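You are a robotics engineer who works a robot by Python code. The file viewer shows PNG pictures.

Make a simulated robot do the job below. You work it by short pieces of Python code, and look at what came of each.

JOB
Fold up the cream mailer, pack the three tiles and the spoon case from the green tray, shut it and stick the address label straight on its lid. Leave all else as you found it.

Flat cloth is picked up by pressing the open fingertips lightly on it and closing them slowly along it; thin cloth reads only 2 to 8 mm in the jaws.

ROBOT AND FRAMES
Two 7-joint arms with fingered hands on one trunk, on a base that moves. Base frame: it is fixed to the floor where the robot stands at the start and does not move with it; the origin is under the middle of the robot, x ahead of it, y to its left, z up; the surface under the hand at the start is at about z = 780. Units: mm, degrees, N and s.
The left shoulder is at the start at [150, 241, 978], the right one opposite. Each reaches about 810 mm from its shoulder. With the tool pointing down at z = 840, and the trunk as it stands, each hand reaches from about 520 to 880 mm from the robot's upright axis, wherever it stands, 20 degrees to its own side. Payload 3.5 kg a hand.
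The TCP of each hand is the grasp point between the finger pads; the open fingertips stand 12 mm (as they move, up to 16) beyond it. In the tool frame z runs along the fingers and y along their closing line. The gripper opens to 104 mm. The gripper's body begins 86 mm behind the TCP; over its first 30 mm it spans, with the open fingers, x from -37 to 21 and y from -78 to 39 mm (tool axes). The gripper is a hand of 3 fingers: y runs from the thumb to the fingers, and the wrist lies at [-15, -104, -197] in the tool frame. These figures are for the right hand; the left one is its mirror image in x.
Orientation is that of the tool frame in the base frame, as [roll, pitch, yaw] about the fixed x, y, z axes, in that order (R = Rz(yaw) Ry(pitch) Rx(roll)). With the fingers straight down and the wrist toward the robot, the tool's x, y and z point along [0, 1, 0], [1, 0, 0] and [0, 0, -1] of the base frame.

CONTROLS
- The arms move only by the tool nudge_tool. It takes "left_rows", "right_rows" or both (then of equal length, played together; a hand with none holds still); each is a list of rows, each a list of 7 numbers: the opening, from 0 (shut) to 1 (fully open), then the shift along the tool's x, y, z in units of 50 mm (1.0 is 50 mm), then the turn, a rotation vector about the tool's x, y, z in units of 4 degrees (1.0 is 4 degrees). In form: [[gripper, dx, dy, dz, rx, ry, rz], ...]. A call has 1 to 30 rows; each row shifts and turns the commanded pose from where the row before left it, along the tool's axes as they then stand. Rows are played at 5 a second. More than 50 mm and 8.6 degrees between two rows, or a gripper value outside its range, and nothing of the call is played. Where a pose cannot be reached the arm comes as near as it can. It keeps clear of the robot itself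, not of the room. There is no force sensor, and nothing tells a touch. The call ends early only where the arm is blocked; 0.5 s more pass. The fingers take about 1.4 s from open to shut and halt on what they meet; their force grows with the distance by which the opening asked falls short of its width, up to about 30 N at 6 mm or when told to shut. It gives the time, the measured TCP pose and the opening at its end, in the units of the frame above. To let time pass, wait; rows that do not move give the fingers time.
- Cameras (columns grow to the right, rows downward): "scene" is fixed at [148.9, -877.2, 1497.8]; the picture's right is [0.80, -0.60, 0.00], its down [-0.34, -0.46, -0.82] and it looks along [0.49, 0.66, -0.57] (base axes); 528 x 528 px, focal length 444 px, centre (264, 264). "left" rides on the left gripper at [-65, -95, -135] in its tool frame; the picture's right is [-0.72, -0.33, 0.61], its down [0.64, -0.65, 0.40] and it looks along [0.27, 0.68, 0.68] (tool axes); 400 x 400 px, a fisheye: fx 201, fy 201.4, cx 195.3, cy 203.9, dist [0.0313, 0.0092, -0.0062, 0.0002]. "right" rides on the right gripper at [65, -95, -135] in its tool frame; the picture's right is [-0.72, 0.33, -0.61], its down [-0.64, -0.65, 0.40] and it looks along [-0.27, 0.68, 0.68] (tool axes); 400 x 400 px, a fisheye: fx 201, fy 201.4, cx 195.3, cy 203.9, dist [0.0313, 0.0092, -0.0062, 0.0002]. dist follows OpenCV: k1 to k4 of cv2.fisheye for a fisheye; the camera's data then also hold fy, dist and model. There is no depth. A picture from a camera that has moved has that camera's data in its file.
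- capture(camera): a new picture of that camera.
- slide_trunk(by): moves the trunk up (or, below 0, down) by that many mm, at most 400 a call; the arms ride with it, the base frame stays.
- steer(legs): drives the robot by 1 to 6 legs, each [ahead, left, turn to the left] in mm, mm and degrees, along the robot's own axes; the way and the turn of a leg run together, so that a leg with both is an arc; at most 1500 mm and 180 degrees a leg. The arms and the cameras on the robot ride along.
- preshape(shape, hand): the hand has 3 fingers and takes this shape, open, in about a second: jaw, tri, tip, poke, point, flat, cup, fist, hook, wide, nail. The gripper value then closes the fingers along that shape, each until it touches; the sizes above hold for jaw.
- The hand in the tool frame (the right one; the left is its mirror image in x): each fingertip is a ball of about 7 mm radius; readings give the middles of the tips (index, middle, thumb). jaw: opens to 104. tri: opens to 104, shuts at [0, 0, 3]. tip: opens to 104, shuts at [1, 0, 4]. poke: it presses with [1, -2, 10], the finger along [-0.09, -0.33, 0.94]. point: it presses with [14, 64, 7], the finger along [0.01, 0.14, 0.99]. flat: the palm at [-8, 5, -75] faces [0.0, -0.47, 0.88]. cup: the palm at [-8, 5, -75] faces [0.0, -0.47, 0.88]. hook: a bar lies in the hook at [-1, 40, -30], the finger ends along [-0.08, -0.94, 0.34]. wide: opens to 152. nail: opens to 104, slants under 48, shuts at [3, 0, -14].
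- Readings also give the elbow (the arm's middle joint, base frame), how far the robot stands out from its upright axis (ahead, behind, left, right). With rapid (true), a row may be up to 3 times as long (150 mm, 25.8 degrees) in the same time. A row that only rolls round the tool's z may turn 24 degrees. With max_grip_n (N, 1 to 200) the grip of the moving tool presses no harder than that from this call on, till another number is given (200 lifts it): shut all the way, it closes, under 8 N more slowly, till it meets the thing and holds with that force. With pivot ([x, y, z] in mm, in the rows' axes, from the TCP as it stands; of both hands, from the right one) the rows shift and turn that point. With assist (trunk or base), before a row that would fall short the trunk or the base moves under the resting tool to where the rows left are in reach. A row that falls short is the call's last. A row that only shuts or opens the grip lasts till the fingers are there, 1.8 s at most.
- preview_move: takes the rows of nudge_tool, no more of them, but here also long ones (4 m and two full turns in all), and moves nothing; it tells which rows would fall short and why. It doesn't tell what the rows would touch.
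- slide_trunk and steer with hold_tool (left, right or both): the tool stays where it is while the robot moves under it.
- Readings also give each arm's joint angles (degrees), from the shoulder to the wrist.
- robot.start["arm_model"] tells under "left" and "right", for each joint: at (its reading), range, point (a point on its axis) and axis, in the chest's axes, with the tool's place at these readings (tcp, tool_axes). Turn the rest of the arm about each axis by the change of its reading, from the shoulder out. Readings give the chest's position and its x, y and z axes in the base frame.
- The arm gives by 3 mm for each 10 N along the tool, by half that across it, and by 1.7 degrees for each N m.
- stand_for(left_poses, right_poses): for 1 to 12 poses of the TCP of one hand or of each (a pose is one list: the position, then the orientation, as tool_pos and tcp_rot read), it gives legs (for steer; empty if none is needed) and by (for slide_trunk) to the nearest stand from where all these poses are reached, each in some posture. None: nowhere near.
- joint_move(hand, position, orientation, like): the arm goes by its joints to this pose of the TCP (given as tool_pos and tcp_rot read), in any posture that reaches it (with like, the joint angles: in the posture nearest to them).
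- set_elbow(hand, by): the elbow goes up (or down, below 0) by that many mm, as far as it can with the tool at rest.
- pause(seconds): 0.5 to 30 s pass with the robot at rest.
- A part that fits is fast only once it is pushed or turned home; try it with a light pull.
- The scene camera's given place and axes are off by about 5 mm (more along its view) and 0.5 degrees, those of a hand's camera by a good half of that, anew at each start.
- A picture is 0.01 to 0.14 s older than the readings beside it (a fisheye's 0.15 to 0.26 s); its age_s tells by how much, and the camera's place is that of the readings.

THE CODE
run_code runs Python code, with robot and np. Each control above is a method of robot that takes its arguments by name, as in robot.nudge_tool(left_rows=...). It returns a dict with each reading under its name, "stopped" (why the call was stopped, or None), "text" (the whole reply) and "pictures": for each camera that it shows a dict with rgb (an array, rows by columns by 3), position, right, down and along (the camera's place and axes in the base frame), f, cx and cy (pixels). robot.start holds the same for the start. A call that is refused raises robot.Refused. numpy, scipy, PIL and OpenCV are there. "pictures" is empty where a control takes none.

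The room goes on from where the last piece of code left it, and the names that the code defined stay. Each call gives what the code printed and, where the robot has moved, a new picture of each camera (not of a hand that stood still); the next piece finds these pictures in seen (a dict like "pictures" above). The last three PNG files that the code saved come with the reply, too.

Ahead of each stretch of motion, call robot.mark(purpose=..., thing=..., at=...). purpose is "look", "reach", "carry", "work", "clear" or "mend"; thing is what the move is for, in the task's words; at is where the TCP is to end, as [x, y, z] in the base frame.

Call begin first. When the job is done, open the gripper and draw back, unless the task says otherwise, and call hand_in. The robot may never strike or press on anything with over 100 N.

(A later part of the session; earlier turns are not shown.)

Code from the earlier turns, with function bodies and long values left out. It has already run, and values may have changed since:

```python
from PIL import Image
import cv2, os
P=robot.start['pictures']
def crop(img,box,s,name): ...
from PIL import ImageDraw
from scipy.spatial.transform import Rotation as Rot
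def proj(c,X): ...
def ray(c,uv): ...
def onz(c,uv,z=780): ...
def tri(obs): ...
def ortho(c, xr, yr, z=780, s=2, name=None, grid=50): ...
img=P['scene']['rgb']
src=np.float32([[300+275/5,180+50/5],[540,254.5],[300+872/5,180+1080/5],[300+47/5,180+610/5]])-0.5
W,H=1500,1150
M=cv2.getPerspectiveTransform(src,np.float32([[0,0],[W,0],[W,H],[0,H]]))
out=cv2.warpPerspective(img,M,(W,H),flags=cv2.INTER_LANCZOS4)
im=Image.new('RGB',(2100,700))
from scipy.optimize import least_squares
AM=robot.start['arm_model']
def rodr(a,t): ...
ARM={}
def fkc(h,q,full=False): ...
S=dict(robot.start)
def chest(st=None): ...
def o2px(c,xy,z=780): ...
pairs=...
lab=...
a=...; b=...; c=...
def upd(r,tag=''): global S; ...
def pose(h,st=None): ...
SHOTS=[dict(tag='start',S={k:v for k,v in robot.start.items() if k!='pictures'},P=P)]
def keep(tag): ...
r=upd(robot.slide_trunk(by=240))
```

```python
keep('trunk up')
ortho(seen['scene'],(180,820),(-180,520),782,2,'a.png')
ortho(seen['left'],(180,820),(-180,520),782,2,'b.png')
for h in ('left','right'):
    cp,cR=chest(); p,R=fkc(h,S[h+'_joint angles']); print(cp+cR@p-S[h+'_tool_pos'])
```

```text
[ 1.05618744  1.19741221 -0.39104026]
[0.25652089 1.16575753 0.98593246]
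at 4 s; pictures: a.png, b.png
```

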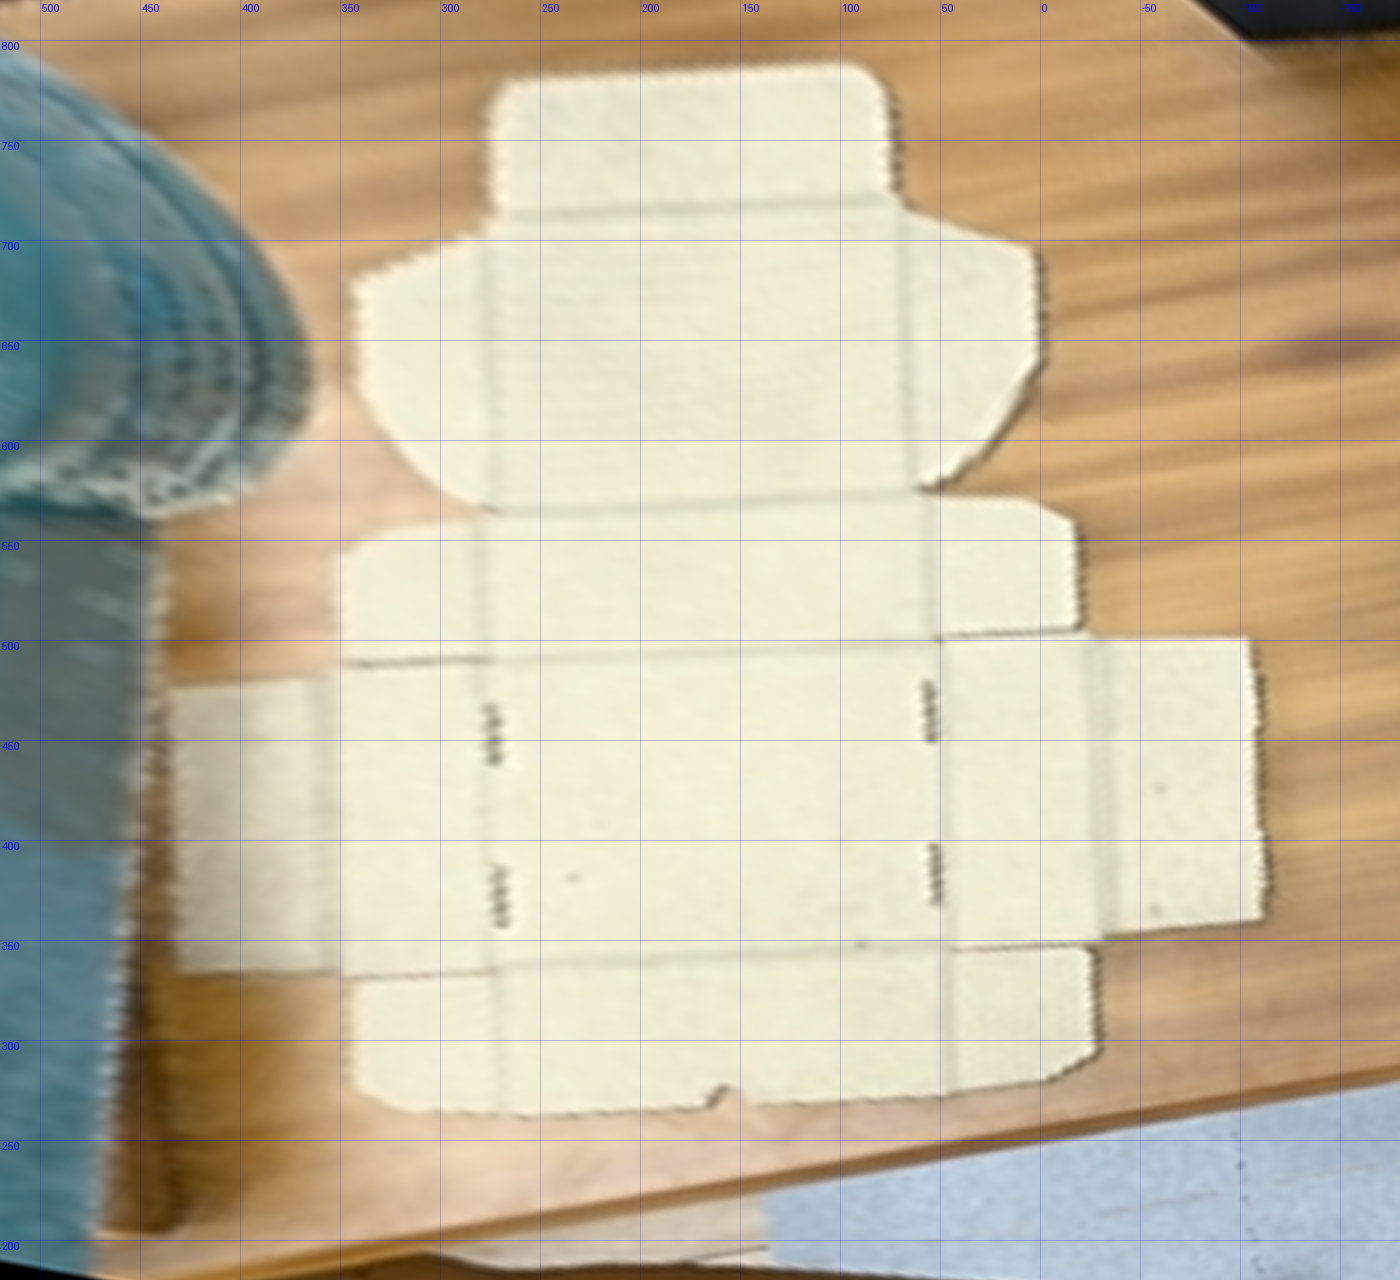

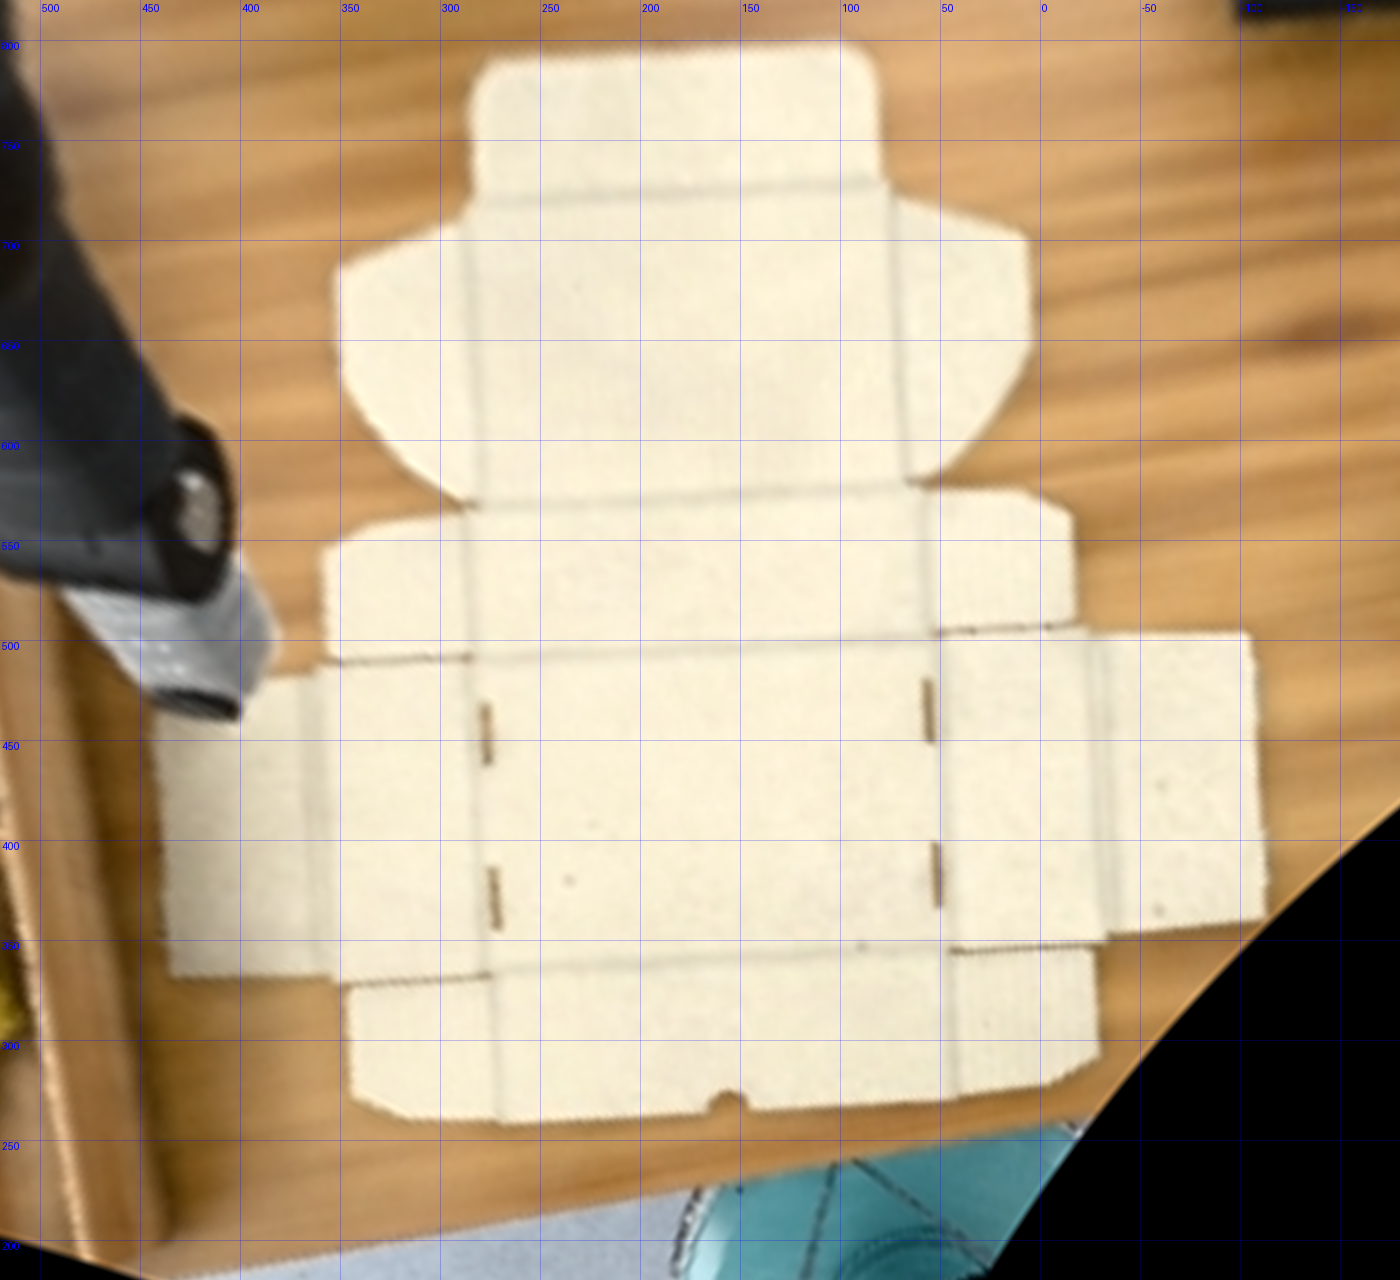

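```python
CAL={k:np.zeros(6) for k in ('scene','left','right')}
def corr(c,name,cal=None):
    d=(cal or CAL)[name]; R=np.stack([c['right'],c['down'],c['along']],1)
    U,_,Vt=np.linalg.svd(R); R=U@Vt
    R2=R@Rot.from_rotvec(np.radians(d[3:])).as_matrix()
    o=dict(c); o['position']=c['position']+R@d[:3]; o['right'],o['down'],o['along']=R2.T
    return o
def cam(name,i=None):
    return corr((seen if i is None else SHOTS[i]['P'])[name],name)
def patch(c,xy,z,half,s=2):
    g=np.arange(-half*s,half*s+1)/s
    X,Y=np.meshgrid(xy[0]+g,xy[1]+g,indexing='ij')
    uv=proj(c,np.stack([X,Y,np.full_like(X,z)],-1)).astype(np.float32)
    H,W=c['rgb'].shape[:2]
    ok=(uv[...,0]>1).all() and (uv[...,1]>1).all() and (uv[...,0]<W-2).all() and (uv[...,1]<H-2).all()
    p=cv2.remap(c['rgb'],uv[...,0],uv[...,1],cv2.INTER_CUBIC).astype(np.float32)
    return cv2.GaussianBlur(p[...,2]*0.6+p[...,1]*0.4,(0,0),2.5),ok
def match(cr,c,xy,z,half=16,sr=14,s=2):
    t,ok1=patch(cr,xy,z,half,s); p,ok2=patch(c,xy,z,half+sr,s)
    if not(ok1 and ok2): return None
    m=cv2.matchTemplate(p,t,cv2.TM_CCOEFF_NORMED); i,j=np.unravel_index(m.argmax(),m.shape)
    if i in(0,m.shape[0]-1) or j in (0,m.shape[1]-1): return None
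    di=(m[i-1,j]-m[i+1,j])/(2*(m[i-1,j]-2*m[i,j]+m[i+1,j])); dj=(m[i,j-1]-m[i,j+1])/(2*(m[i,j-1]-2*m[i,j]+m[i,j+1]))
    return np.array([xy[0]+(i+di)/s-sr,xy[1]+(j+dj)/s-sr]),m[i,j]
KP=[(797,86),(788,280),(722,76),(704,7),(688,352),(578,60),(565,290),(565,-14),(548,357),(505,-20),(504,-105),(360,-113),(348,-28),(285,-22),(270,155),(268,340),(332,350),(333,434),(465,56),(382,51),(452,276),(370,272),(503,52),(491,285),(346,44),(333,274),(486,360)]
OBS=[]
ref=(1,'left')
views=[(0,'left'),(0,'right'),(1,'right'),(1,'scene')]
for k,xy in enumerate(KP):
    cr=cam(ref[1],ref[0]); OBS.append((k,ref[0],ref[1],proj(cr,[*xy,782])))
    s=''
    for i,n in views:
        c=cam(n,i); m=match(cr,c,xy,782)
        if m and m[1]>0.9:
            OBS.append((k,i,n,proj(c,[*m[0],782]))); s+=f' {i}{n[0]}:{(m[0]-xy).round(1)}({m[1]:.2f})'
    print(xy,s)
def BA(OBS,KP,zfix=None,verbose=True):
    names=['scene','left','right']
    def un(x): return {n:x[6*i:6*i+6] for i,n in enumerate(names)},x[18],x[19:].reshape(-1,2)
    def res(x):
        cal,z,pts=un(x); cc={}; r=[]
        for k,i,n,uv in OBS:
            if (i,n) not in cc: cc[i,n]=corr(SHOTS[i]['P'][n],n,cal)
            r.append((proj(cc[i,n],[*pts[k],z])-uv)/0.35)
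        r=np.concatenate(r)
        pr=[cal['scene']/[5,5,10,.5,.5,.5],cal['left']/[3,3,3,.3,.3,.3],cal['right']/[3,3,3,.3,.3,.3],[(z-782.5)/3 if zfix is None else (z-zfix)/0.2]]
        return np.concatenate([r]+pr)
    x0=np.concatenate([np.zeros(18),[782],np.array(KP,float).ravel()])
    s=least_squares(res,x0,loss='soft_l1'); cal,z,pts=un(s.x)
    if verbose:
        for n in names: print(n,cal[n].round(2))
        print('z',z,'rms',np.sqrt(np.mean(s.fun[:-19]**2))*0.35)
    return cal,z,pts
cal,z0,pts=BA(OBS,KP); print((pts-np.array(KP)).round(1).T)
```

```text
(797, 86)  0l:[0.3 0.1](1.00) 0r:[-7.3  4.3](0.99) 1r:[-6.2  5.7](0.99) 1s:[-9.4 -4.2](0.99)
(788, 280)  0l:[ 4.8 -8.4](0.91) 0r:[-9.7  1.3](0.99) 1r:[-7.5  3.6](0.99) 1s:[-10.6  -8.4](1.00)
(722, 76)  0l:[ 0.4 -0.7](0.99) 0r:[-5.5  3.6](0.99) 1r:[-4.   4.6](0.99) 1s:[-7.2 -4.8](0.99)
(704, 7)  0l:[ 0.6 -0.4](0.99) 0r:[-4.6  4.7](0.99) 1r:[-3.8  5.5](1.00) 1s:[-7.2 -3. ](0.99)
(688, 352)  0l:[ 2.2 -1. ](0.96) 1s:[-5.8 -9.4](0.99)
(578, 60)  0l:[ 0.8 -0.3](0.99) 1r:[-2.2  3.3](0.99) 1s:[-3.1 -3.3](0.97)
(565, 290)  0l:[0.5 0.3](0.99) 1s:[-3.1 -5.8](0.90)
(565, -14)  0l:[ 0.  -0.4](1.00) 0r:[-3.   3.5](0.99) 1r:[-2.5  4.5](1.00) 1s:[-4.  -1.3](0.99)
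(548, 357)  1s:[-3.4 -6.4](0.98)
(505, -20)  0l:[-0.4 -0.8](0.99) 1r:[-1.8  3.9](0.99) 1s:[-2.4 -1.2](0.98)
(504, -105)  0l:[-0.1 -0.6](1.00) 0r:[-1.7  3.3](0.99) 1r:[-1.2  4.1](1.00) 1s:[-2.4  1.2](0.99)
(360, -113) 
(348, -28)  1s:[0.8 2. ](0.99)
(285, -22) 
(270, 155)  0l:[-0.3  0. ](0.99) 1s:[3.3 2.6](0.93)
(268, 340)  1s:[ 2.6 -1.6](0.93)
(332, 350)  0l:[-0.3  0.9](1.00) 1s:[ 4. -2.](0.95)
(333, 434)  0l:[-0.4  1.9](0.99) 1s:[ 1.8 -2.8](0.99)
(465, 56)  0l:[-0.2 -0.5](0.99) 1s:[-0.5 -0.9](0.98)
(382, 51)  0l:[-0.3 -0.3](0.99) 1s:[0.5 0.4](0.97)
(452, 276)  1s:[-0.  -3.6](0.97)
(370, 272)  0l:[-0.3  0.1](0.98) 1s:[ 1.2 -2.6](0.96)
(503, 52)  0l:[-0.3 -0.3](0.97) 1s:[-2.6 -0.6](0.96)
(491, 285)  1s:[-0.9 -5.9](0.97)
(346, 44) 
(333, 274)  0l:[-0.8  0.6](0.96) 1s:[ 2.4 -3. ](0.97)
(486, 360)  1s:[-1.1 -4.2](0.93)
scene [  0.73  -0.64 -15.24   0.17   0.06  -0.54]
left [ 0.77  1.91  1.81 -0.18  0.03 -0.15]
right [ 2.21 -0.95 -1.37 -0.29  0.17  0.08]
z 781.7318941843482 rms 0.2536354149599398
[[-4.2 -5.9 -3.  -2.7 -3.5 -1.5 -3.  -1.9 -3.7 -1.7 -1.3 -0.6 -1.1 -0.7
  -1.  -2.1 -1.6 -2.5 -1.5 -1.3 -2.2 -2.  -2.2 -2.3 -1.1 -1.9 -3.1]
 [ 2.4 -0.5  1.7  2.4 -0.5  1.4  0.5  2.   0.1  1.5  1.8  1.3  1.2  0.7
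   0.4 -0.6 -0.1 -0.1  1.1  1.   0.2 -0.1  1.5 -0.1  0.7  0.   0.1]]
at 4 s; pictures: none, as the robot has not moved
```

```python
CAL=cal
def Rz(a): return rodr(np.array([0,0,1.]),np.radians(a))
def Rx(a): return rodr(np.array([1.,0,0]),np.radians(a))
def Ry(a): return rodr(np.array([0,1.,0]),np.radians(a))
BOX=dict(o=np.array([415.5,164.3,780.]),yaw=3.0)
def B(p,box=None):
    box=box or BOX; return np.asarray(p,float)@Rz(box['yaw']).T+box['o']
def iB(p,box=None):
    box=box or BOX; return (np.asarray(p,float)-box['o'])@Rz(box['yaw'])
def orthoB(c,ur,vr,w=2,s=2,name=None,grid=20):
    us=np.arange(ur[1],ur[0],-1/s); vs=np.arange(vr[1],vr[0],-1/s)
    U,V=np.meshgrid(us,vs,indexing='ij')
    uv=proj(c,B(np.stack([U,V,np.full_like(U,w)],-1))).astype(np.float32)
    out=cv2.remap(c['rgb'],uv[...,0],uv[...,1],cv2.INTER_CUBIC)
    im=Image.fromarray(out); d=ImageDraw.Draw(im,'RGBA')
    if grid:
        for x in range(int(np.ceil(ur[0]/grid)*grid),int(ur[1]),grid):
            r=(ur[1]-x)*s; d.line([(0,r),(im.width,r)],fill=(0,0,255,35)); d.text((2,r),str(x),fill=(0,0,255,255))
        for y in range(int(np.ceil(vr[0]/grid)*grid),int(vr[1]),grid):
            q=(vr[1]-y)*s; d.line([(q,0),(q,im.height)],fill=(0,0,255,35)); d.text((q+2,2),str(y),fill=(0,0,255,255))
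    if name: im.save(name)
    return im
orthoB(cam('left',0),(-180,400),(-300,300),2,2.5,'a.png')
# profiles
def prof(c,pts):
    uv=proj(c,B(pts)).astype(np.float32); return cv2.remap(c['rgb'],uv[...,0],uv[...,1],cv2.INTER_CUBIC).astype(float)
from scipy.signal import find_peaks
from scipy.ndimage import gaussian_filter1d as gf
def dips(c,axis,rng,other):
    t=np.arange(*rng,0.25); o=np.arange(*other,1.)
    T,O=np.meshgrid(t,o,indexing='ij'); pts=np.stack([T,O,T*0+2] if axis==0 else [O,T,T*0+2],-1)
    p=gf(prof(c,pts)[...,2].mean(1),3); pk,_=find_peaks(-p,prominence=4); g=np.abs(np.gradient(p)); ek,_=find_peaks(g,height=2)
    return t[pk],t[ek]
c=cam('left',0)
for o in [(-90,-60),(50,80)]: print('u',o,dips(c,0,(-175,400),o))
for o in [(-20,20),(55,70),(100,140),(-130,-100),(220,260),(320,350)]: print('v',o,dips(cam('left',1),1,(-290,290),o))
```

```text
u (-90, -60) (array([-155.25,  -75.25,   78.75,  154.  ,  305.25]), array([-152.]))
u (50, 80) (array([-156.25,  -76.5 ,  -33.75,   -7.  ,   78.75,  153.5 ,  218.75,
        305.5 ,  389.  ]), array([-153.  ,  375.75]))
v (-20, 20) (array([-276.75, -224.  , -197.75, -115.25,  117.75,  201.  ]), array([-272.  ,  274.25]))
v (55, 70) (array([-280.25, -198.5 , -190.25, -110.25,   13.75,  117.75,  199.75,
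        244.  ]), array([-272.  ,  232.25]))
v (100, 140) (array([-190.75, -111.25,   28.  ,  116.  ,  195.5 ,  251.75]), array([-185.25,  188.  ,  233.75]))
v (-130, -100) (array([-190.75, -113.5 ,  113.75,  192.  ]), array([-186.  ,  186.75]))
v (220, 260) (array([-103. ,  107.5]), array([-170.  ,  174.25]))
v (320, 350) (array([-105.75,   26.75,   90.  ,  113.  ]), array([-99. , 103.5]))
at 4 s; pictures: a.png
```

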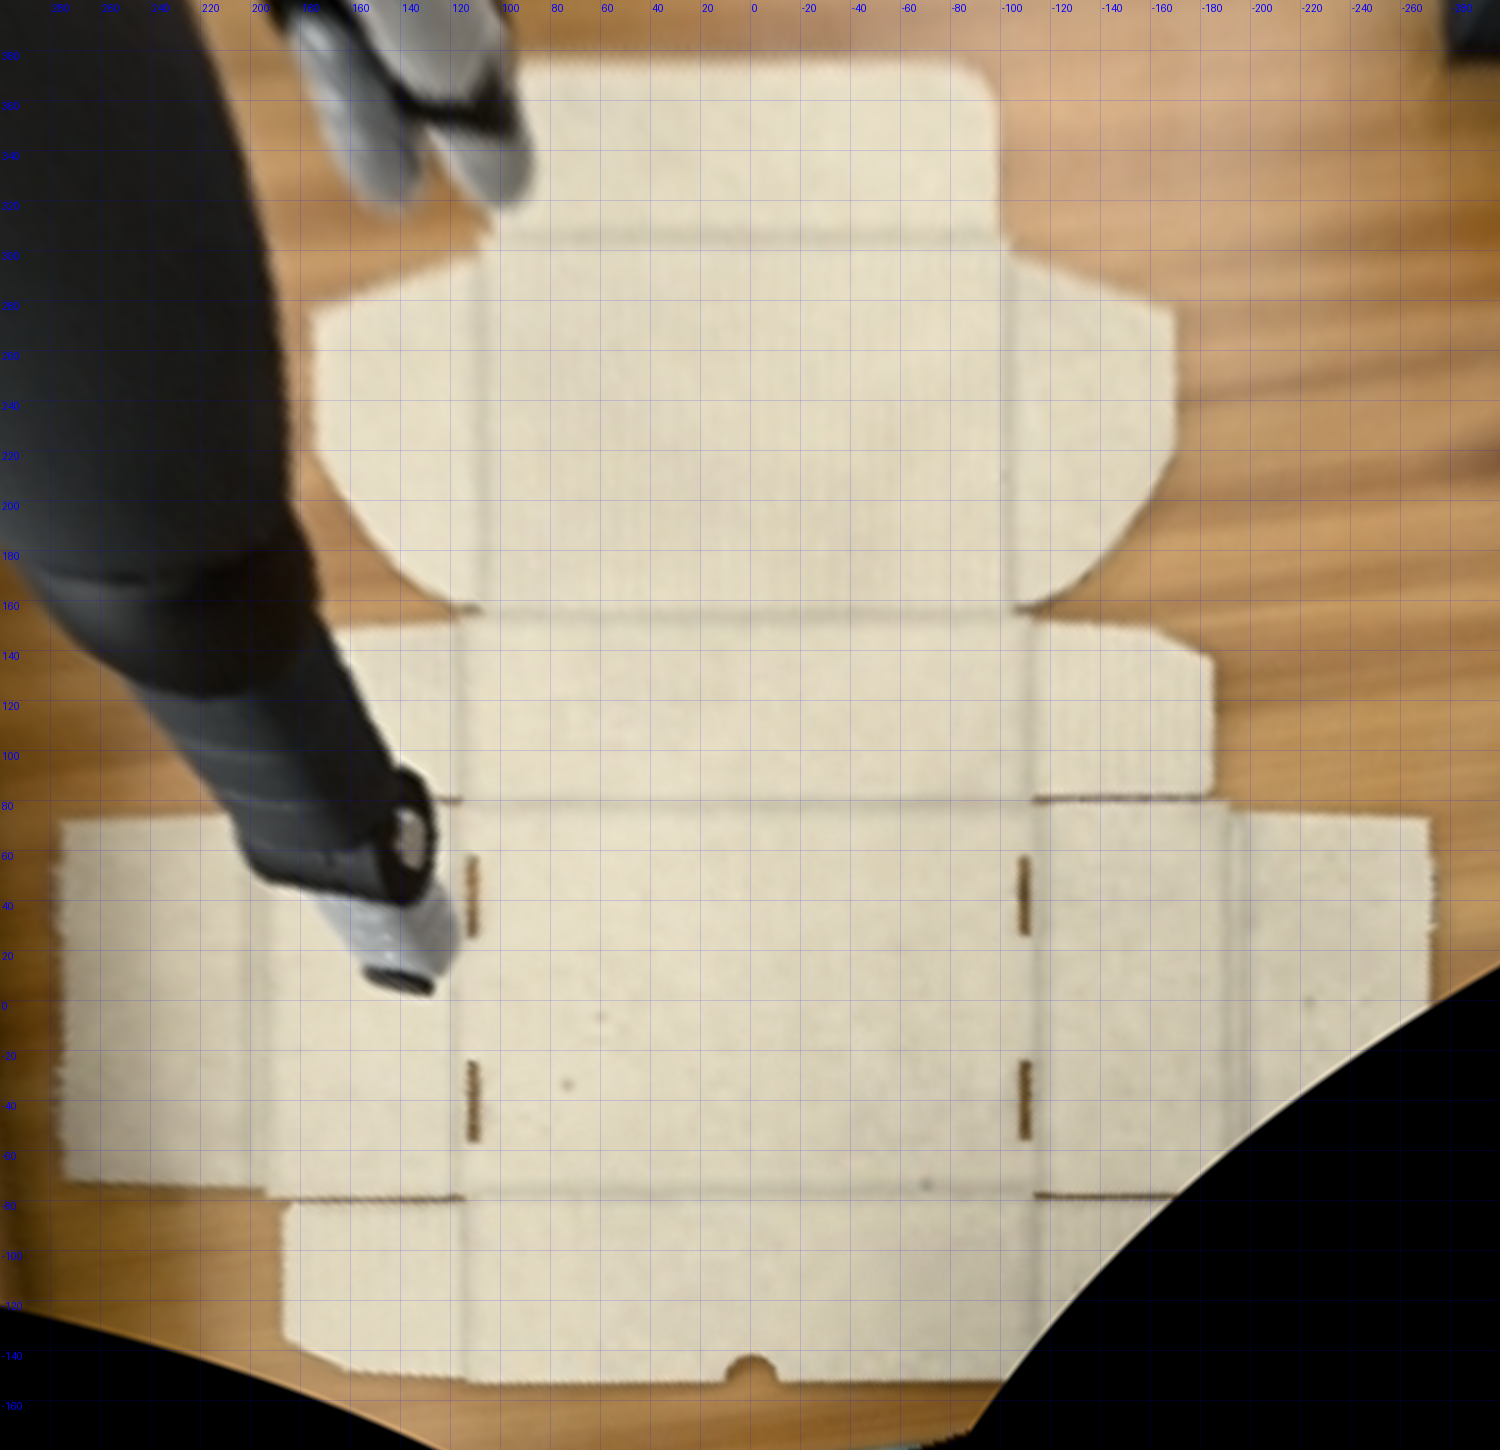

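```python
BOX=dict(o=B([1.3,1.2,0]),yaw=3.35); print(BOX)
def unit(v): v=np.asarray(v,float); return v/np.linalg.norm(v)
def ori(z,y):
    z=unit(z); y=np.asarray(y,float); y=unit(y-z*(y@z)); return np.stack([np.cross(y,z),y,z],1)
def oriB(z,y): return Rz(BOX['yaw'])@ori(z,y)
def down(yaw=0,pitch=0,roll=0):
    # box frame. yaw: direction of tool y; pitch>0: fingers point forward (toward tool y side); roll about horizontal y
    return Rz(BOX['yaw']+yaw)@Ry(-pitch)@Rx(roll)@ori([0,0,-1],[1,0,0])
def eul(R): return Rot.from_matrix(R).as_euler('xyz',degrees=True)
def P6(p,R): return [float(a) for a in list(p)+list(eul(R))]
def ik(h,p,R,q0,ch=None,w=0.02):
    cp,cR=ch or chest(); pc=cR.T@(np.asarray(p)-cp); Rc=cR.T@R; m=ARM[h]
    q0=np.clip(np.array(q0,float),m['rng'][:,0]+.5,m['rng'][:,1]-.5)
    def res(q):
        a,b=fkc(h,q); return np.concatenate([a-pc,Rot.from_matrix(b@Rc.T).as_rotvec()*200,w*(q-q0)])
    s=least_squares(res,q0,bounds=(m['rng'][:,0],m['rng'][:,1]),max_nfev=60)
    return s.x,np.linalg.norm(s.fun[:6])
def armpts(h,q,ch=None):
    cp,cR=ch or chest(); p,R,pts,_=fkc(h,q,True); return pts@cR.T+cp
A_,B_,HF,HB,HS,ST,HI,LD,LW,TK=77.2,116.5,76.3,75.0,75.0,7.8,73.7,151.7,105.3,70.0
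ANG={k:0. for k in 'F Bk Ld Tk FR FL BR BL DR DL SR SL TR TL IR IL'.split()}
def T_(R=np.eye(3),t=(0,0,0)):
    M=np.eye(4); M[:3,:3]=R; M[:3,3]=t; return M
def hinge(pt,ax,a):
    R=rodr(np.array(ax,float),np.radians(a)); pt=np.array(pt,float); return T_(R,pt-R@pt)
HW=1.0
def panelT(a):
    a={**ANG,**a}; T={'floor':np.eye(4)}
    T['F']=hinge([-A_,0,HW],[0,1,0],a['F']); T['Bk']=hinge([A_,0,HW],[0,-1,0],a['Bk'])
    T['Ld']=T['Bk']@hinge([A_+HB,0,HW],[0,-1,0],a['Ld']); T['Tk']=T['Ld']@hinge([A_+HB+LD,0,HW],[0,-1,0],a['Tk'])
    for s,n in((-1,'R'),(1,'L')):
        T['F'+n]=T['F']@hinge([0,s*113.6,HW],[s,0,0],a['F'+n]); T['B'+n]=T['Bk']@hinge([0,s*113.6,HW],[s,0,0],a['B'+n])
        T['D'+n]=T['Ld']@hinge([0,s*LW,HW],[s,0,0],a['D'+n])
        T['S'+n]=hinge([0,s*B_,HW],[s,0,0],a['S'+n]); T['T'+n]=T['S'+n]@hinge([0,s*(B_+HS),HW],[s,0,0],a['T'+n]); T['I'+n]=T['T'+n]@hinge([0,s*(B_+HS+ST),HW],[s,0,0],a['I'+n])
    return T
POLY={'floor':[(-A_,-B_),(A_,-B_),(A_,B_),(-A_,B_)],'F':[(-A_,-113.6),(-153.5,-113.6),(-153.5,-11),(-146,-8),(-143,0),(-146,8),(-153.5,11),(-153.5,113.6),(-A_,113.6)],
'Bk':[(A_,-113.6),(152.2,-113.6),(152.2,113.6),(A_,113.6)],'Ld':[(152.2,-LW),(303.9,-LW),(303.9,LW),(152.2,LW)],
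'Tk':[(303.9,-101),(358,-101),(369,-96),(374,-85),(374,85),(369,96),(358,101),(303.9,101)]}
for s,n in((-1,'R'),(1,'L')):
    f=lambda L:[(u,s*v) for u,v in L]
    POLY['F'+n]=f([(-80,113.6),(-81,183),(-85,186.3),(-136,186.3),(-148,162),(-151.5,113.6)])
    POLY['B'+n]=f([(80,113.6),(81,183),(85,186.3),(136,186.3),(148,162),(151,113.6)])
    POLY['D'+n]=f([(155,LW),(157,117),(170,138),(193,157),(220,172),(274,172),(296,LW)])
    POLY['S'+n]=f([(-78,B_),(-78,191.5),(78,191.5),(78,B_)])
    POLY['T'+n]=f([(-76,191.5),(-75,199.3),(75,199.3),(76,191.5)])
    POLY['I'+n]=f([(-75,199.3),(-72,273),(72,273),(75,199.3)])
def pp(T,u,v,w=HW): return (T@np.array([u,v,w,1.]))[:3]
def polys(a): 
    T=panelT(a); return {k:np.array([pp(T[k],u,v) for u,v in L]) for k,L in POLY.items()}
def overlay(c,a={},box=None,s=3,cropb=None,name=None,extra=None,col=(255,0,0,200),wire=True):
    H,W=c['rgb'].shape[:2]; cb=cropb or (0,0,W,H)
    im=Image.fromarray(c['rgb']).crop(cb); im=im.resize((int(im.width*s),int(im.height*s)),Image.LANCZOS); d=ImageDraw.Draw(im,'RGBA')
    def tp(X): return (proj(c,X)+0.5-np.array(cb[:2]))*s
    if wire:
      for k,L in polys(a).items():
        L=B(L,box)
        for i in range(len(L)):
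            q=tp(np.linspace(L[i],L[(i+1)%len(L)],10))
            if q.min()>-900: d.line([tuple(x) for x in q],fill=col,width=1)
    for X in (extra if extra is not None else []):
        q=tp(X); d.ellipse([q[0]-3,q[1]-3,q[0]+3,q[1]+3],outline=(0,255,0,255))
    if name: im.save(name)
    return im
overlay(cam('scene'),s=5,cropb=(20,180,270,350),name='a.png')
Lh=[P6(B([30,100,8]),down(-60))]
for lab,Rp in {'front':[P6(B([-150,-50,0]),down(0)),P6(B([-30,-50,50]),down(0,20))],'back':[P6(B([250,-175,0]),down(90)),P6(B([130,-60,50]),down(90,40))]}.items():
    print(lab,robot.stand_for(left_poses=Lh,right_poses=Rp)['text'])
```

```text
{'o': array([416.73541525, 165.56639218, 780.        ]), 'yaw': 3.35}
front legs: [[-75.0, 0.0, 0.0]]
by: -100.0
back legs: [[150.0, 0.0, 0.0], [0.0, 0.0, 15.0]]
by: -100.0
at 4 s; pictures: scene, a.png
```

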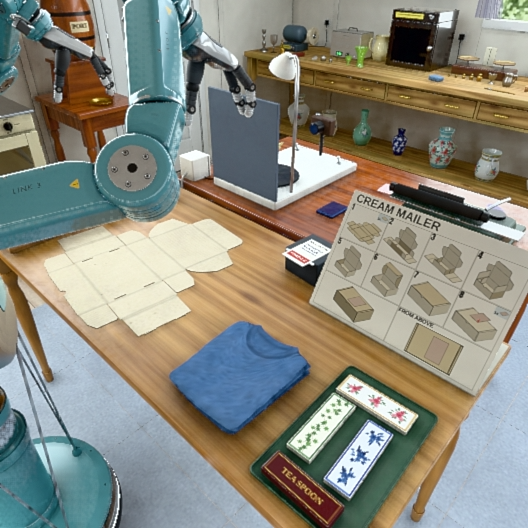

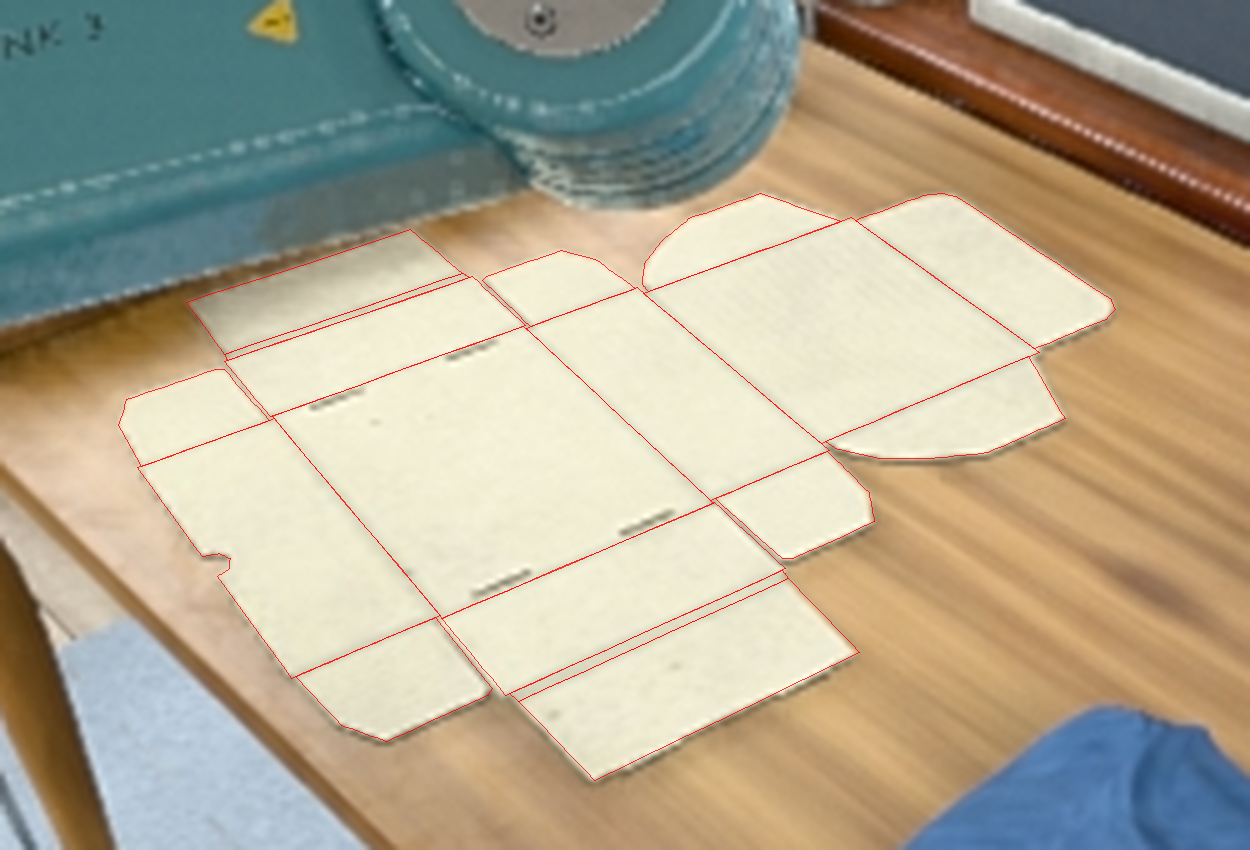

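```python
from scipy.spatial.transform import Slerp
CMD={h:list(pose(h))+[1.0] for h in ('left','right')}
def sync(h): CMD[h][0],CMD[h][1]=pose(h)
def ang(R0,R1): return np.degrees(np.linalg.norm(Rot.from_matrix(R0.T@R1).as_rotvec()))
def path(start,wps,v=35,w=7,n=None,ease=True,smooth=0):
    # polyline through waypoints (p,R,g), evenly timed; returns list of poses
    W=[list(start)]
    for x in wps:
        x=list(x)+[None]*(3-len(x)); W.append([np.array(x[0],float) if x[0] is not None else W[-1][0],x[1] if x[1] is not None else W[-1][1],x[2] if x[2] is not None else W[-1][2]])
    d=[max(np.linalg.norm(b[0]-a[0])/v,ang(a[1],b[1])/w,abs(b[2]-a[2])/0.15,1e-3) for a,b in zip(W,W[1:])]
    t=np.concatenate([[0],np.cumsum(d)]); T=t[-1]
    N=n or max(1,int(np.ceil(T))+(1 if ease and T>3 else 0))
    if ease and N>4:
        k=np.ones(N); k[0]=k[-1]=0.5; s=np.cumsum(k)/k.sum()*T
    else: s=np.arange(1,N+1)/N*T
    s=np.minimum(s,T)
    sl=Slerp(t,Rot.from_matrix([x[1] for x in W])); Pm=np.array([x[0] for x in W]); G=[x[2] for x in W]
    out=[[np.array([np.interp(a,t,Pm[:,i]) for i in range(3)]),sl(a).as_matrix(),float(np.interp(a,t,G))] for a in s]
    for _ in range(smooth):
        ps=[W[0][0]]+[o[0] for o in out]
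        for i in range(len(out)-1): out[i][0]=0.25*ps[i]+0.5*ps[i+1]+0.25*ps[i+2]
    return out
def torows(start,poses):
    p,R=start[0],start[1]; rows=[]
    for q,Q,g in poses:
        rows.append([float(np.clip(g,0,1))]+list(map(float,R.T@(q-p)/50))+list(map(float,np.degrees(Rot.from_matrix(R.T@Q).as_rotvec())/4))); p,R=q,Q
    return rows
def tips(h,st=None):
    st=st or S; p,R=pose(h,st); return np.array(st[h+'_fingertips'])@R.T+p
def report(hs=('left','right')):
    for h in hs:
        p,R=pose(h); print(h,'B',iB(p).round(1),'err',(p-CMD[h][0]).round(1),'rot',np.degrees(Rot.from_matrix(R@CMD[h][1].T).as_rotvec()).round(1),'w',S[h+'_width'],'q',np.round(S[h+'_joint angles']).astype(int).tolist())
        print('   tips tool',S[h+'_fingertips'],'B',iB(tips(h)).round(1).tolist())
def play(L=None,R=None,dry=False,quiet=False,**kw):
    D={h:list(x) for h,x in (('left',L),('right',R)) if x}
    N=max(len(x) for x in D.values())
    for h in D: D[h]+= [D[h][-1]]*(N-len(D[h]))
    if dry:
        k=int(np.ceil(N/30)); idx=list(range(N-1,-1,-k))[::-1]
        r=robot.preview_move(**{h+'_rows':torows(CMD[h],[x[i] for i in idx]) for h,x in D.items()}); print('preview',N,'rows:',r['text']); return r
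    nc=int(np.ceil(N/30)); m=int(np.ceil(N/nc))
    for i in range(0,N,m):
        r=upd(robot.nudge_tool(**{h+'_rows':torows(CMD[h],x[i:i+m]) for h,x in D.items()},**kw))
        for h,x in D.items(): CMD[h]=list(x[i:i+m][-1])
        extra=[l for l in r['text'].split('\n') if not any(l.startswith(a) for a in('t:','left_','right_','trunk travel','robot x','stands out','chest '))]
        if extra: print(extra)
        if r['stopped']:
            print('STOPPED',r['stopped']); report(tuple(D))
            for h in D: sync(h)
            return r
    if not quiet: report(tuple(D))
    return r
def both(wl,wr,**kw):
    n=max(len(path(CMD['left'],wl,**kw)),len(path(CMD['right'],wr,**kw)))
    return path(CMD['left'],wl,n=n,**kw),path(CMD['right'],wr,n=n,**kw)
def shifted(wps,dx,dy,dyaw=0):
    c=np.array(list(S['robot x, y, heading'][:2])+[0]); return [(Rz(-dyaw)@(x[0]-c-[dx,dy,0])+c,Rz(-dyaw)@x[1])+tuple(x[2:]) for x in wps]
wl=[(B([30,100,120]),down(-50)),(B([30,100,10]),down(-50))]
wr=[(B([-140,-50,120]),down(0)),(B([-150,-50,0]),down(0)),(B([-100,-50,60]),down(0)),(B([-30,-50,40]),down(0))]
for dx in (-100,-140,-180):
    L,R=both(shifted(wl,dx,140,3),shifted(wr,dx,140,3)); print(dx); play(L,R,dry=True)
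```

```text
-100
preview 22 rows: every row is in reach
left fingertips at the last pose, as now bent (base frame): [[580.0, 51.0, 787.0], [594.0, 61.0, 786.0], [509.0, 144.0, 787.0]]
right fingertips at the last pose, as now bent (base frame): [[544.0, -43.0, 819.0], [545.0, -60.0, 818.0], [427.0, -50.0, 820.0]]
-140
preview 21 rows: every row is in reach
left fingertips at the last pose, as now bent (base frame): [[620.0, 49.0, 788.0], [634.0, 59.0, 787.0], [549.0, 142.0, 789.0]]
right fingertips at the last pose, as now bent (base frame): [[584.0, -46.0, 819.0], [585.0, -63.0, 818.0], [467.0, -53.0, 820.0]]
-180
preview 21 rows: every row is in reach
left fingertips at the last pose, as now bent (base frame): [[660.0, 47.0, 788.0], [674.0, 57.0, 787.0], [589.0, 140.0, 789.0]]
right fingertips at the last pose, as now bent (base frame): [[624.0, -47.0, 819.0], [625.0, -64.0, 818.0], [507.0, -54.0, 820.0]]
at 4 s; pictures: scene
```

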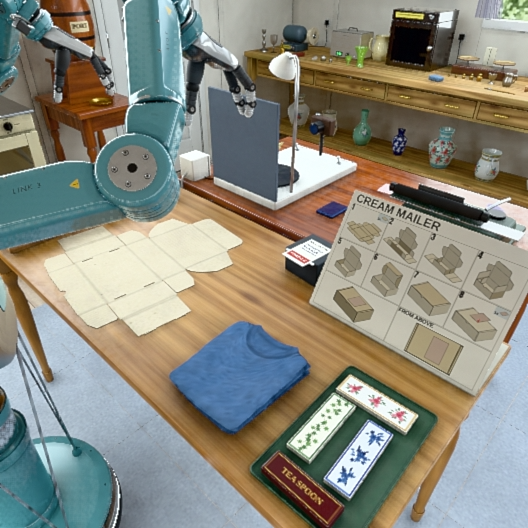

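```python
wl=[(B([28,95,120]),down(-80)),(B([28,95,10]),down(-80))]
wr=[(B([-140,-50,120]),down(0,15)),(B([-135,-50,0]),down(0,15)),(B([-80,-50,60]),down(0,15)),(B([0,-50,30]),down(0,15))]
L,R=both(shifted(wl,-95,135,3),shifted(wr,-95,135,3)); r=play(L,R,dry=True)
if r['text'].startswith('every row'):
    robot.mark(purpose='reach',thing='cream mailer',at=list(B([-140,-50,120])))
    r=upd(robot.steer(legs=[[-92,135,3]])); print(r['text'])
    r=upd(robot.preshape(shape='nail',hand='right')); print(r['right_fingertips'],r['right_width'])
    for h in CMD: sync(h)
```

```text
preview 22 rows: every row is in reach
left fingertips at the last pose, as now bent (base frame): [[545.0, 41.0, 787.0], [562.0, 43.0, 786.0], [530.0, 157.0, 788.0]]
right fingertips at the last pose, as now bent (base frame): [[568.0, -38.0, 824.0], [569.0, -55.0, 823.0], [454.0, -45.0, 795.0]]
t: 5.5
left_tool_pos: [333.1, 346.2, 1246.8]
left_tcp_rot: [-180.0, 0.1, 92.9]
left_width: 103.7
left_shape: jaw
left_fingertips: [[-6.3, 57.7, 3.1], [10.6, 58.8, 4.1], [0.4, -58.5, 1.2]]
left_joint angles: [104.0, 41.9, -51.3, 116.9, 77.6, -115.0, 64.9]
left_elbow: [176.5, 572.9, 1273.2]
right_tool_pos: [465.5, -34.0, 1272.5]
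right_tcp_rot: [179.9, 0.1, 93.0]
right_width: 103.6
right_shape: jaw
right_fingertips: [[6.2, 59.0, 3.6], [-11.0, 59.5, 4.5], [0.5, -59.0, 1.5]]
right_joint angles: [100.7, 28.0, -45.1, 87.5, 57.4, -113.1, 40.9]
right_elbow: [254.4, -215.9, 1264.4]
trunk travel left (down, up): [-321.0, 433.0]
robot x, y, heading: [-93.4, 133.4, 2.7]
stands out: [628.0, 240.0, 499.0, 442.0]
chest position: [-54.7, 136.9, 1227.4]
chest axes: [[0.9925, 0.0505, -0.1115], [-0.0508, 0.9987, 0.0003], [0.1114, 0.0054, 0.9938]]
[[-0.3, 58.0, 2.6], [-9.7, -3.2, -42.1], [0.5, -59.0, 1.5]] 103.2
at 6 s; pictures: scene, right, left
```

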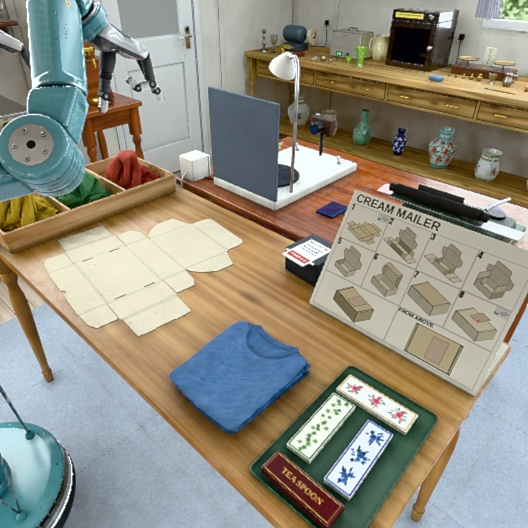

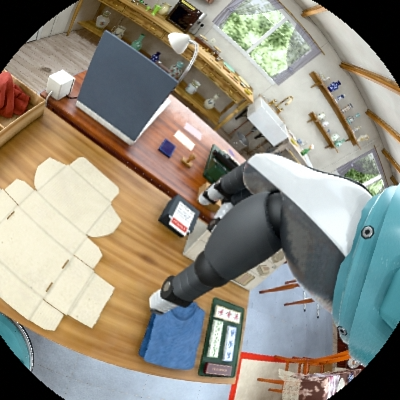

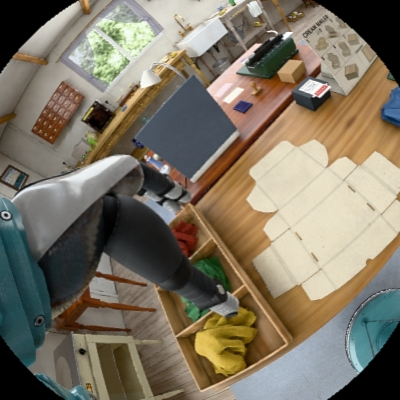

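```python
keep('stand1')
wl=[(B([28,95,55]),down(-80),0.75)]
wr=[(B([-140,-50,45]),down(0,12),0.42)]
L,R=both(wl,wr,v=42); r=play(L,R,dry=True)
if r['text'].startswith('every row'):
    robot.mark(purpose='reach',thing='cream mailer front wall',at=list(wr[-1][0]))
    play(L,R)
```

```text
preview 14 rows: every row is in reach
left fingertips at the last pose, as now bent (base frame): [[446.0, 205.0, 832.0], [463.0, 208.0, 831.0], [425.0, 320.0, 833.0]]
right fingertips at the last pose, as now bent (base frame): [[337.0, 111.0, 835.0], [269.0, 98.0, 867.0], [223.0, 105.0, 811.0]]
["left joints allow a turn about the tool's z of: [40.0, -180.0]", "right joints allow a turn about the tool's z of: [50.0, -100.0]"]
left B [27.  96.  55.8] err [-1.   1.   0.8] rot [ 0.1 -0.2 -0. ] w 79.1 q [65, 27, -72, 68, 92, -56, -52]
   tips tool [[-5.3, 45.9, 3.9], [10.5, 46.0, 4.1], [0.0, -46.5, 2.9]] B [[29.7, 49.9, 51.8], [45.3, 52.5, 51.7], [19.0, 141.8, 53.0]]
right B [-139.7  -49.    45.3] err [0.2 1.  0.3] rot [0.1 0.1 0.2] w 41.6 q [56, 23, -103, 121, -4, -98, 101]
   tips tool [[1.1, 27.6, -12.7], [-9.3, -3.8, -46.8], [0.7, -29.6, -15.5]] B [[-115.4, -47.9, 63.4], [-153.1, -58.4, 90.3], [-171.9, -48.4, 54.4]]
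at 10 s; pictures: scene, right, left
```

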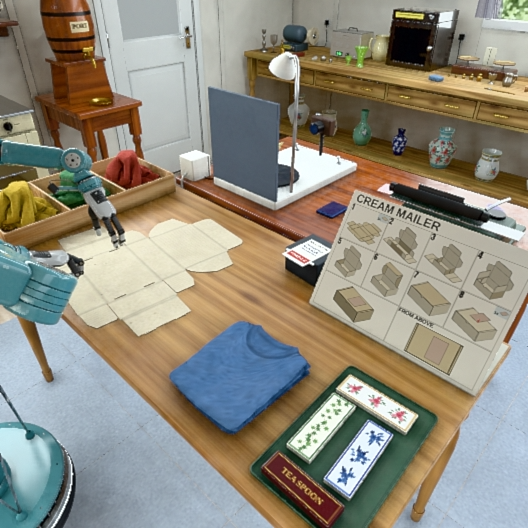

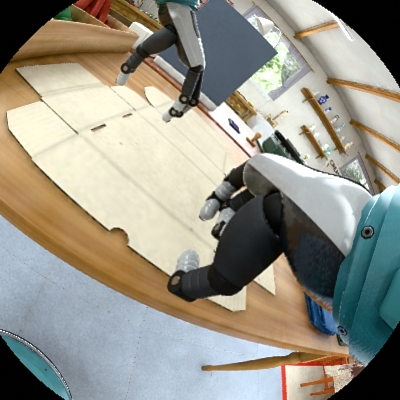

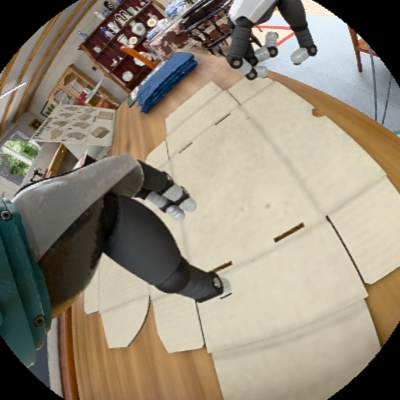

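```python
keep('hover1')
def vcam(c,target,fov=50,N=800):
    al=unit(np.asarray(target)-c['position']); rt=np.cross(al,[0,0,1.])
    rt=unit(rt); dn=np.cross(al,rt); f=N/2/np.tan(np.radians(fov/2))
    g=(np.arange(N)-N/2+0.5)/f; X,Y=np.meshgrid(g,g)
    uv=proj(c,c['position']+100*(al+X[...,None]*rt+Y[...,None]*dn)).astype(np.float32)
    rgb=cv2.remap(c['rgb'],uv[...,0],uv[...,1],cv2.INTER_LANCZOS4)
    return dict(position=c['position'],right=rt,down=dn,along=al,f=f,cx=N/2-0.5,cy=N/2-0.5,rgb=rgb)
VC={}
def view(n,tB,fov=60,a=None,name=None,i=None,N=800,tp=True,base=False):
    v=vcam(cam(n,i),tB if base else B(tB),fov,N); VC[n]=v
    st=S if i is None else SHOTS[i]['S']
    ex=list(tips('left',st))+list(tips('right',st)) if tp else None
    return overlay(v,a or {},s=1,name=name,extra=ex,wire=a is not None,col=(255,0,0,150))
def side(ims,name):
    W=sum(i.width for i in ims); im=Image.new('RGB',(W,max(i.height for i in ims))); x=0
    for i in ims: im.paste(i,(x,0)); x+=i.width
    im.save(name)
side([view('right',[-150,-48,50],45),view('left',[-150,-48,55],25)],'a.png')
side([view('right',[-80,30,0],100,{}),view('left',[-40,40,0],100,{})],'b.png')
```

```text
at 10 s; pictures: a.png, b.png
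```

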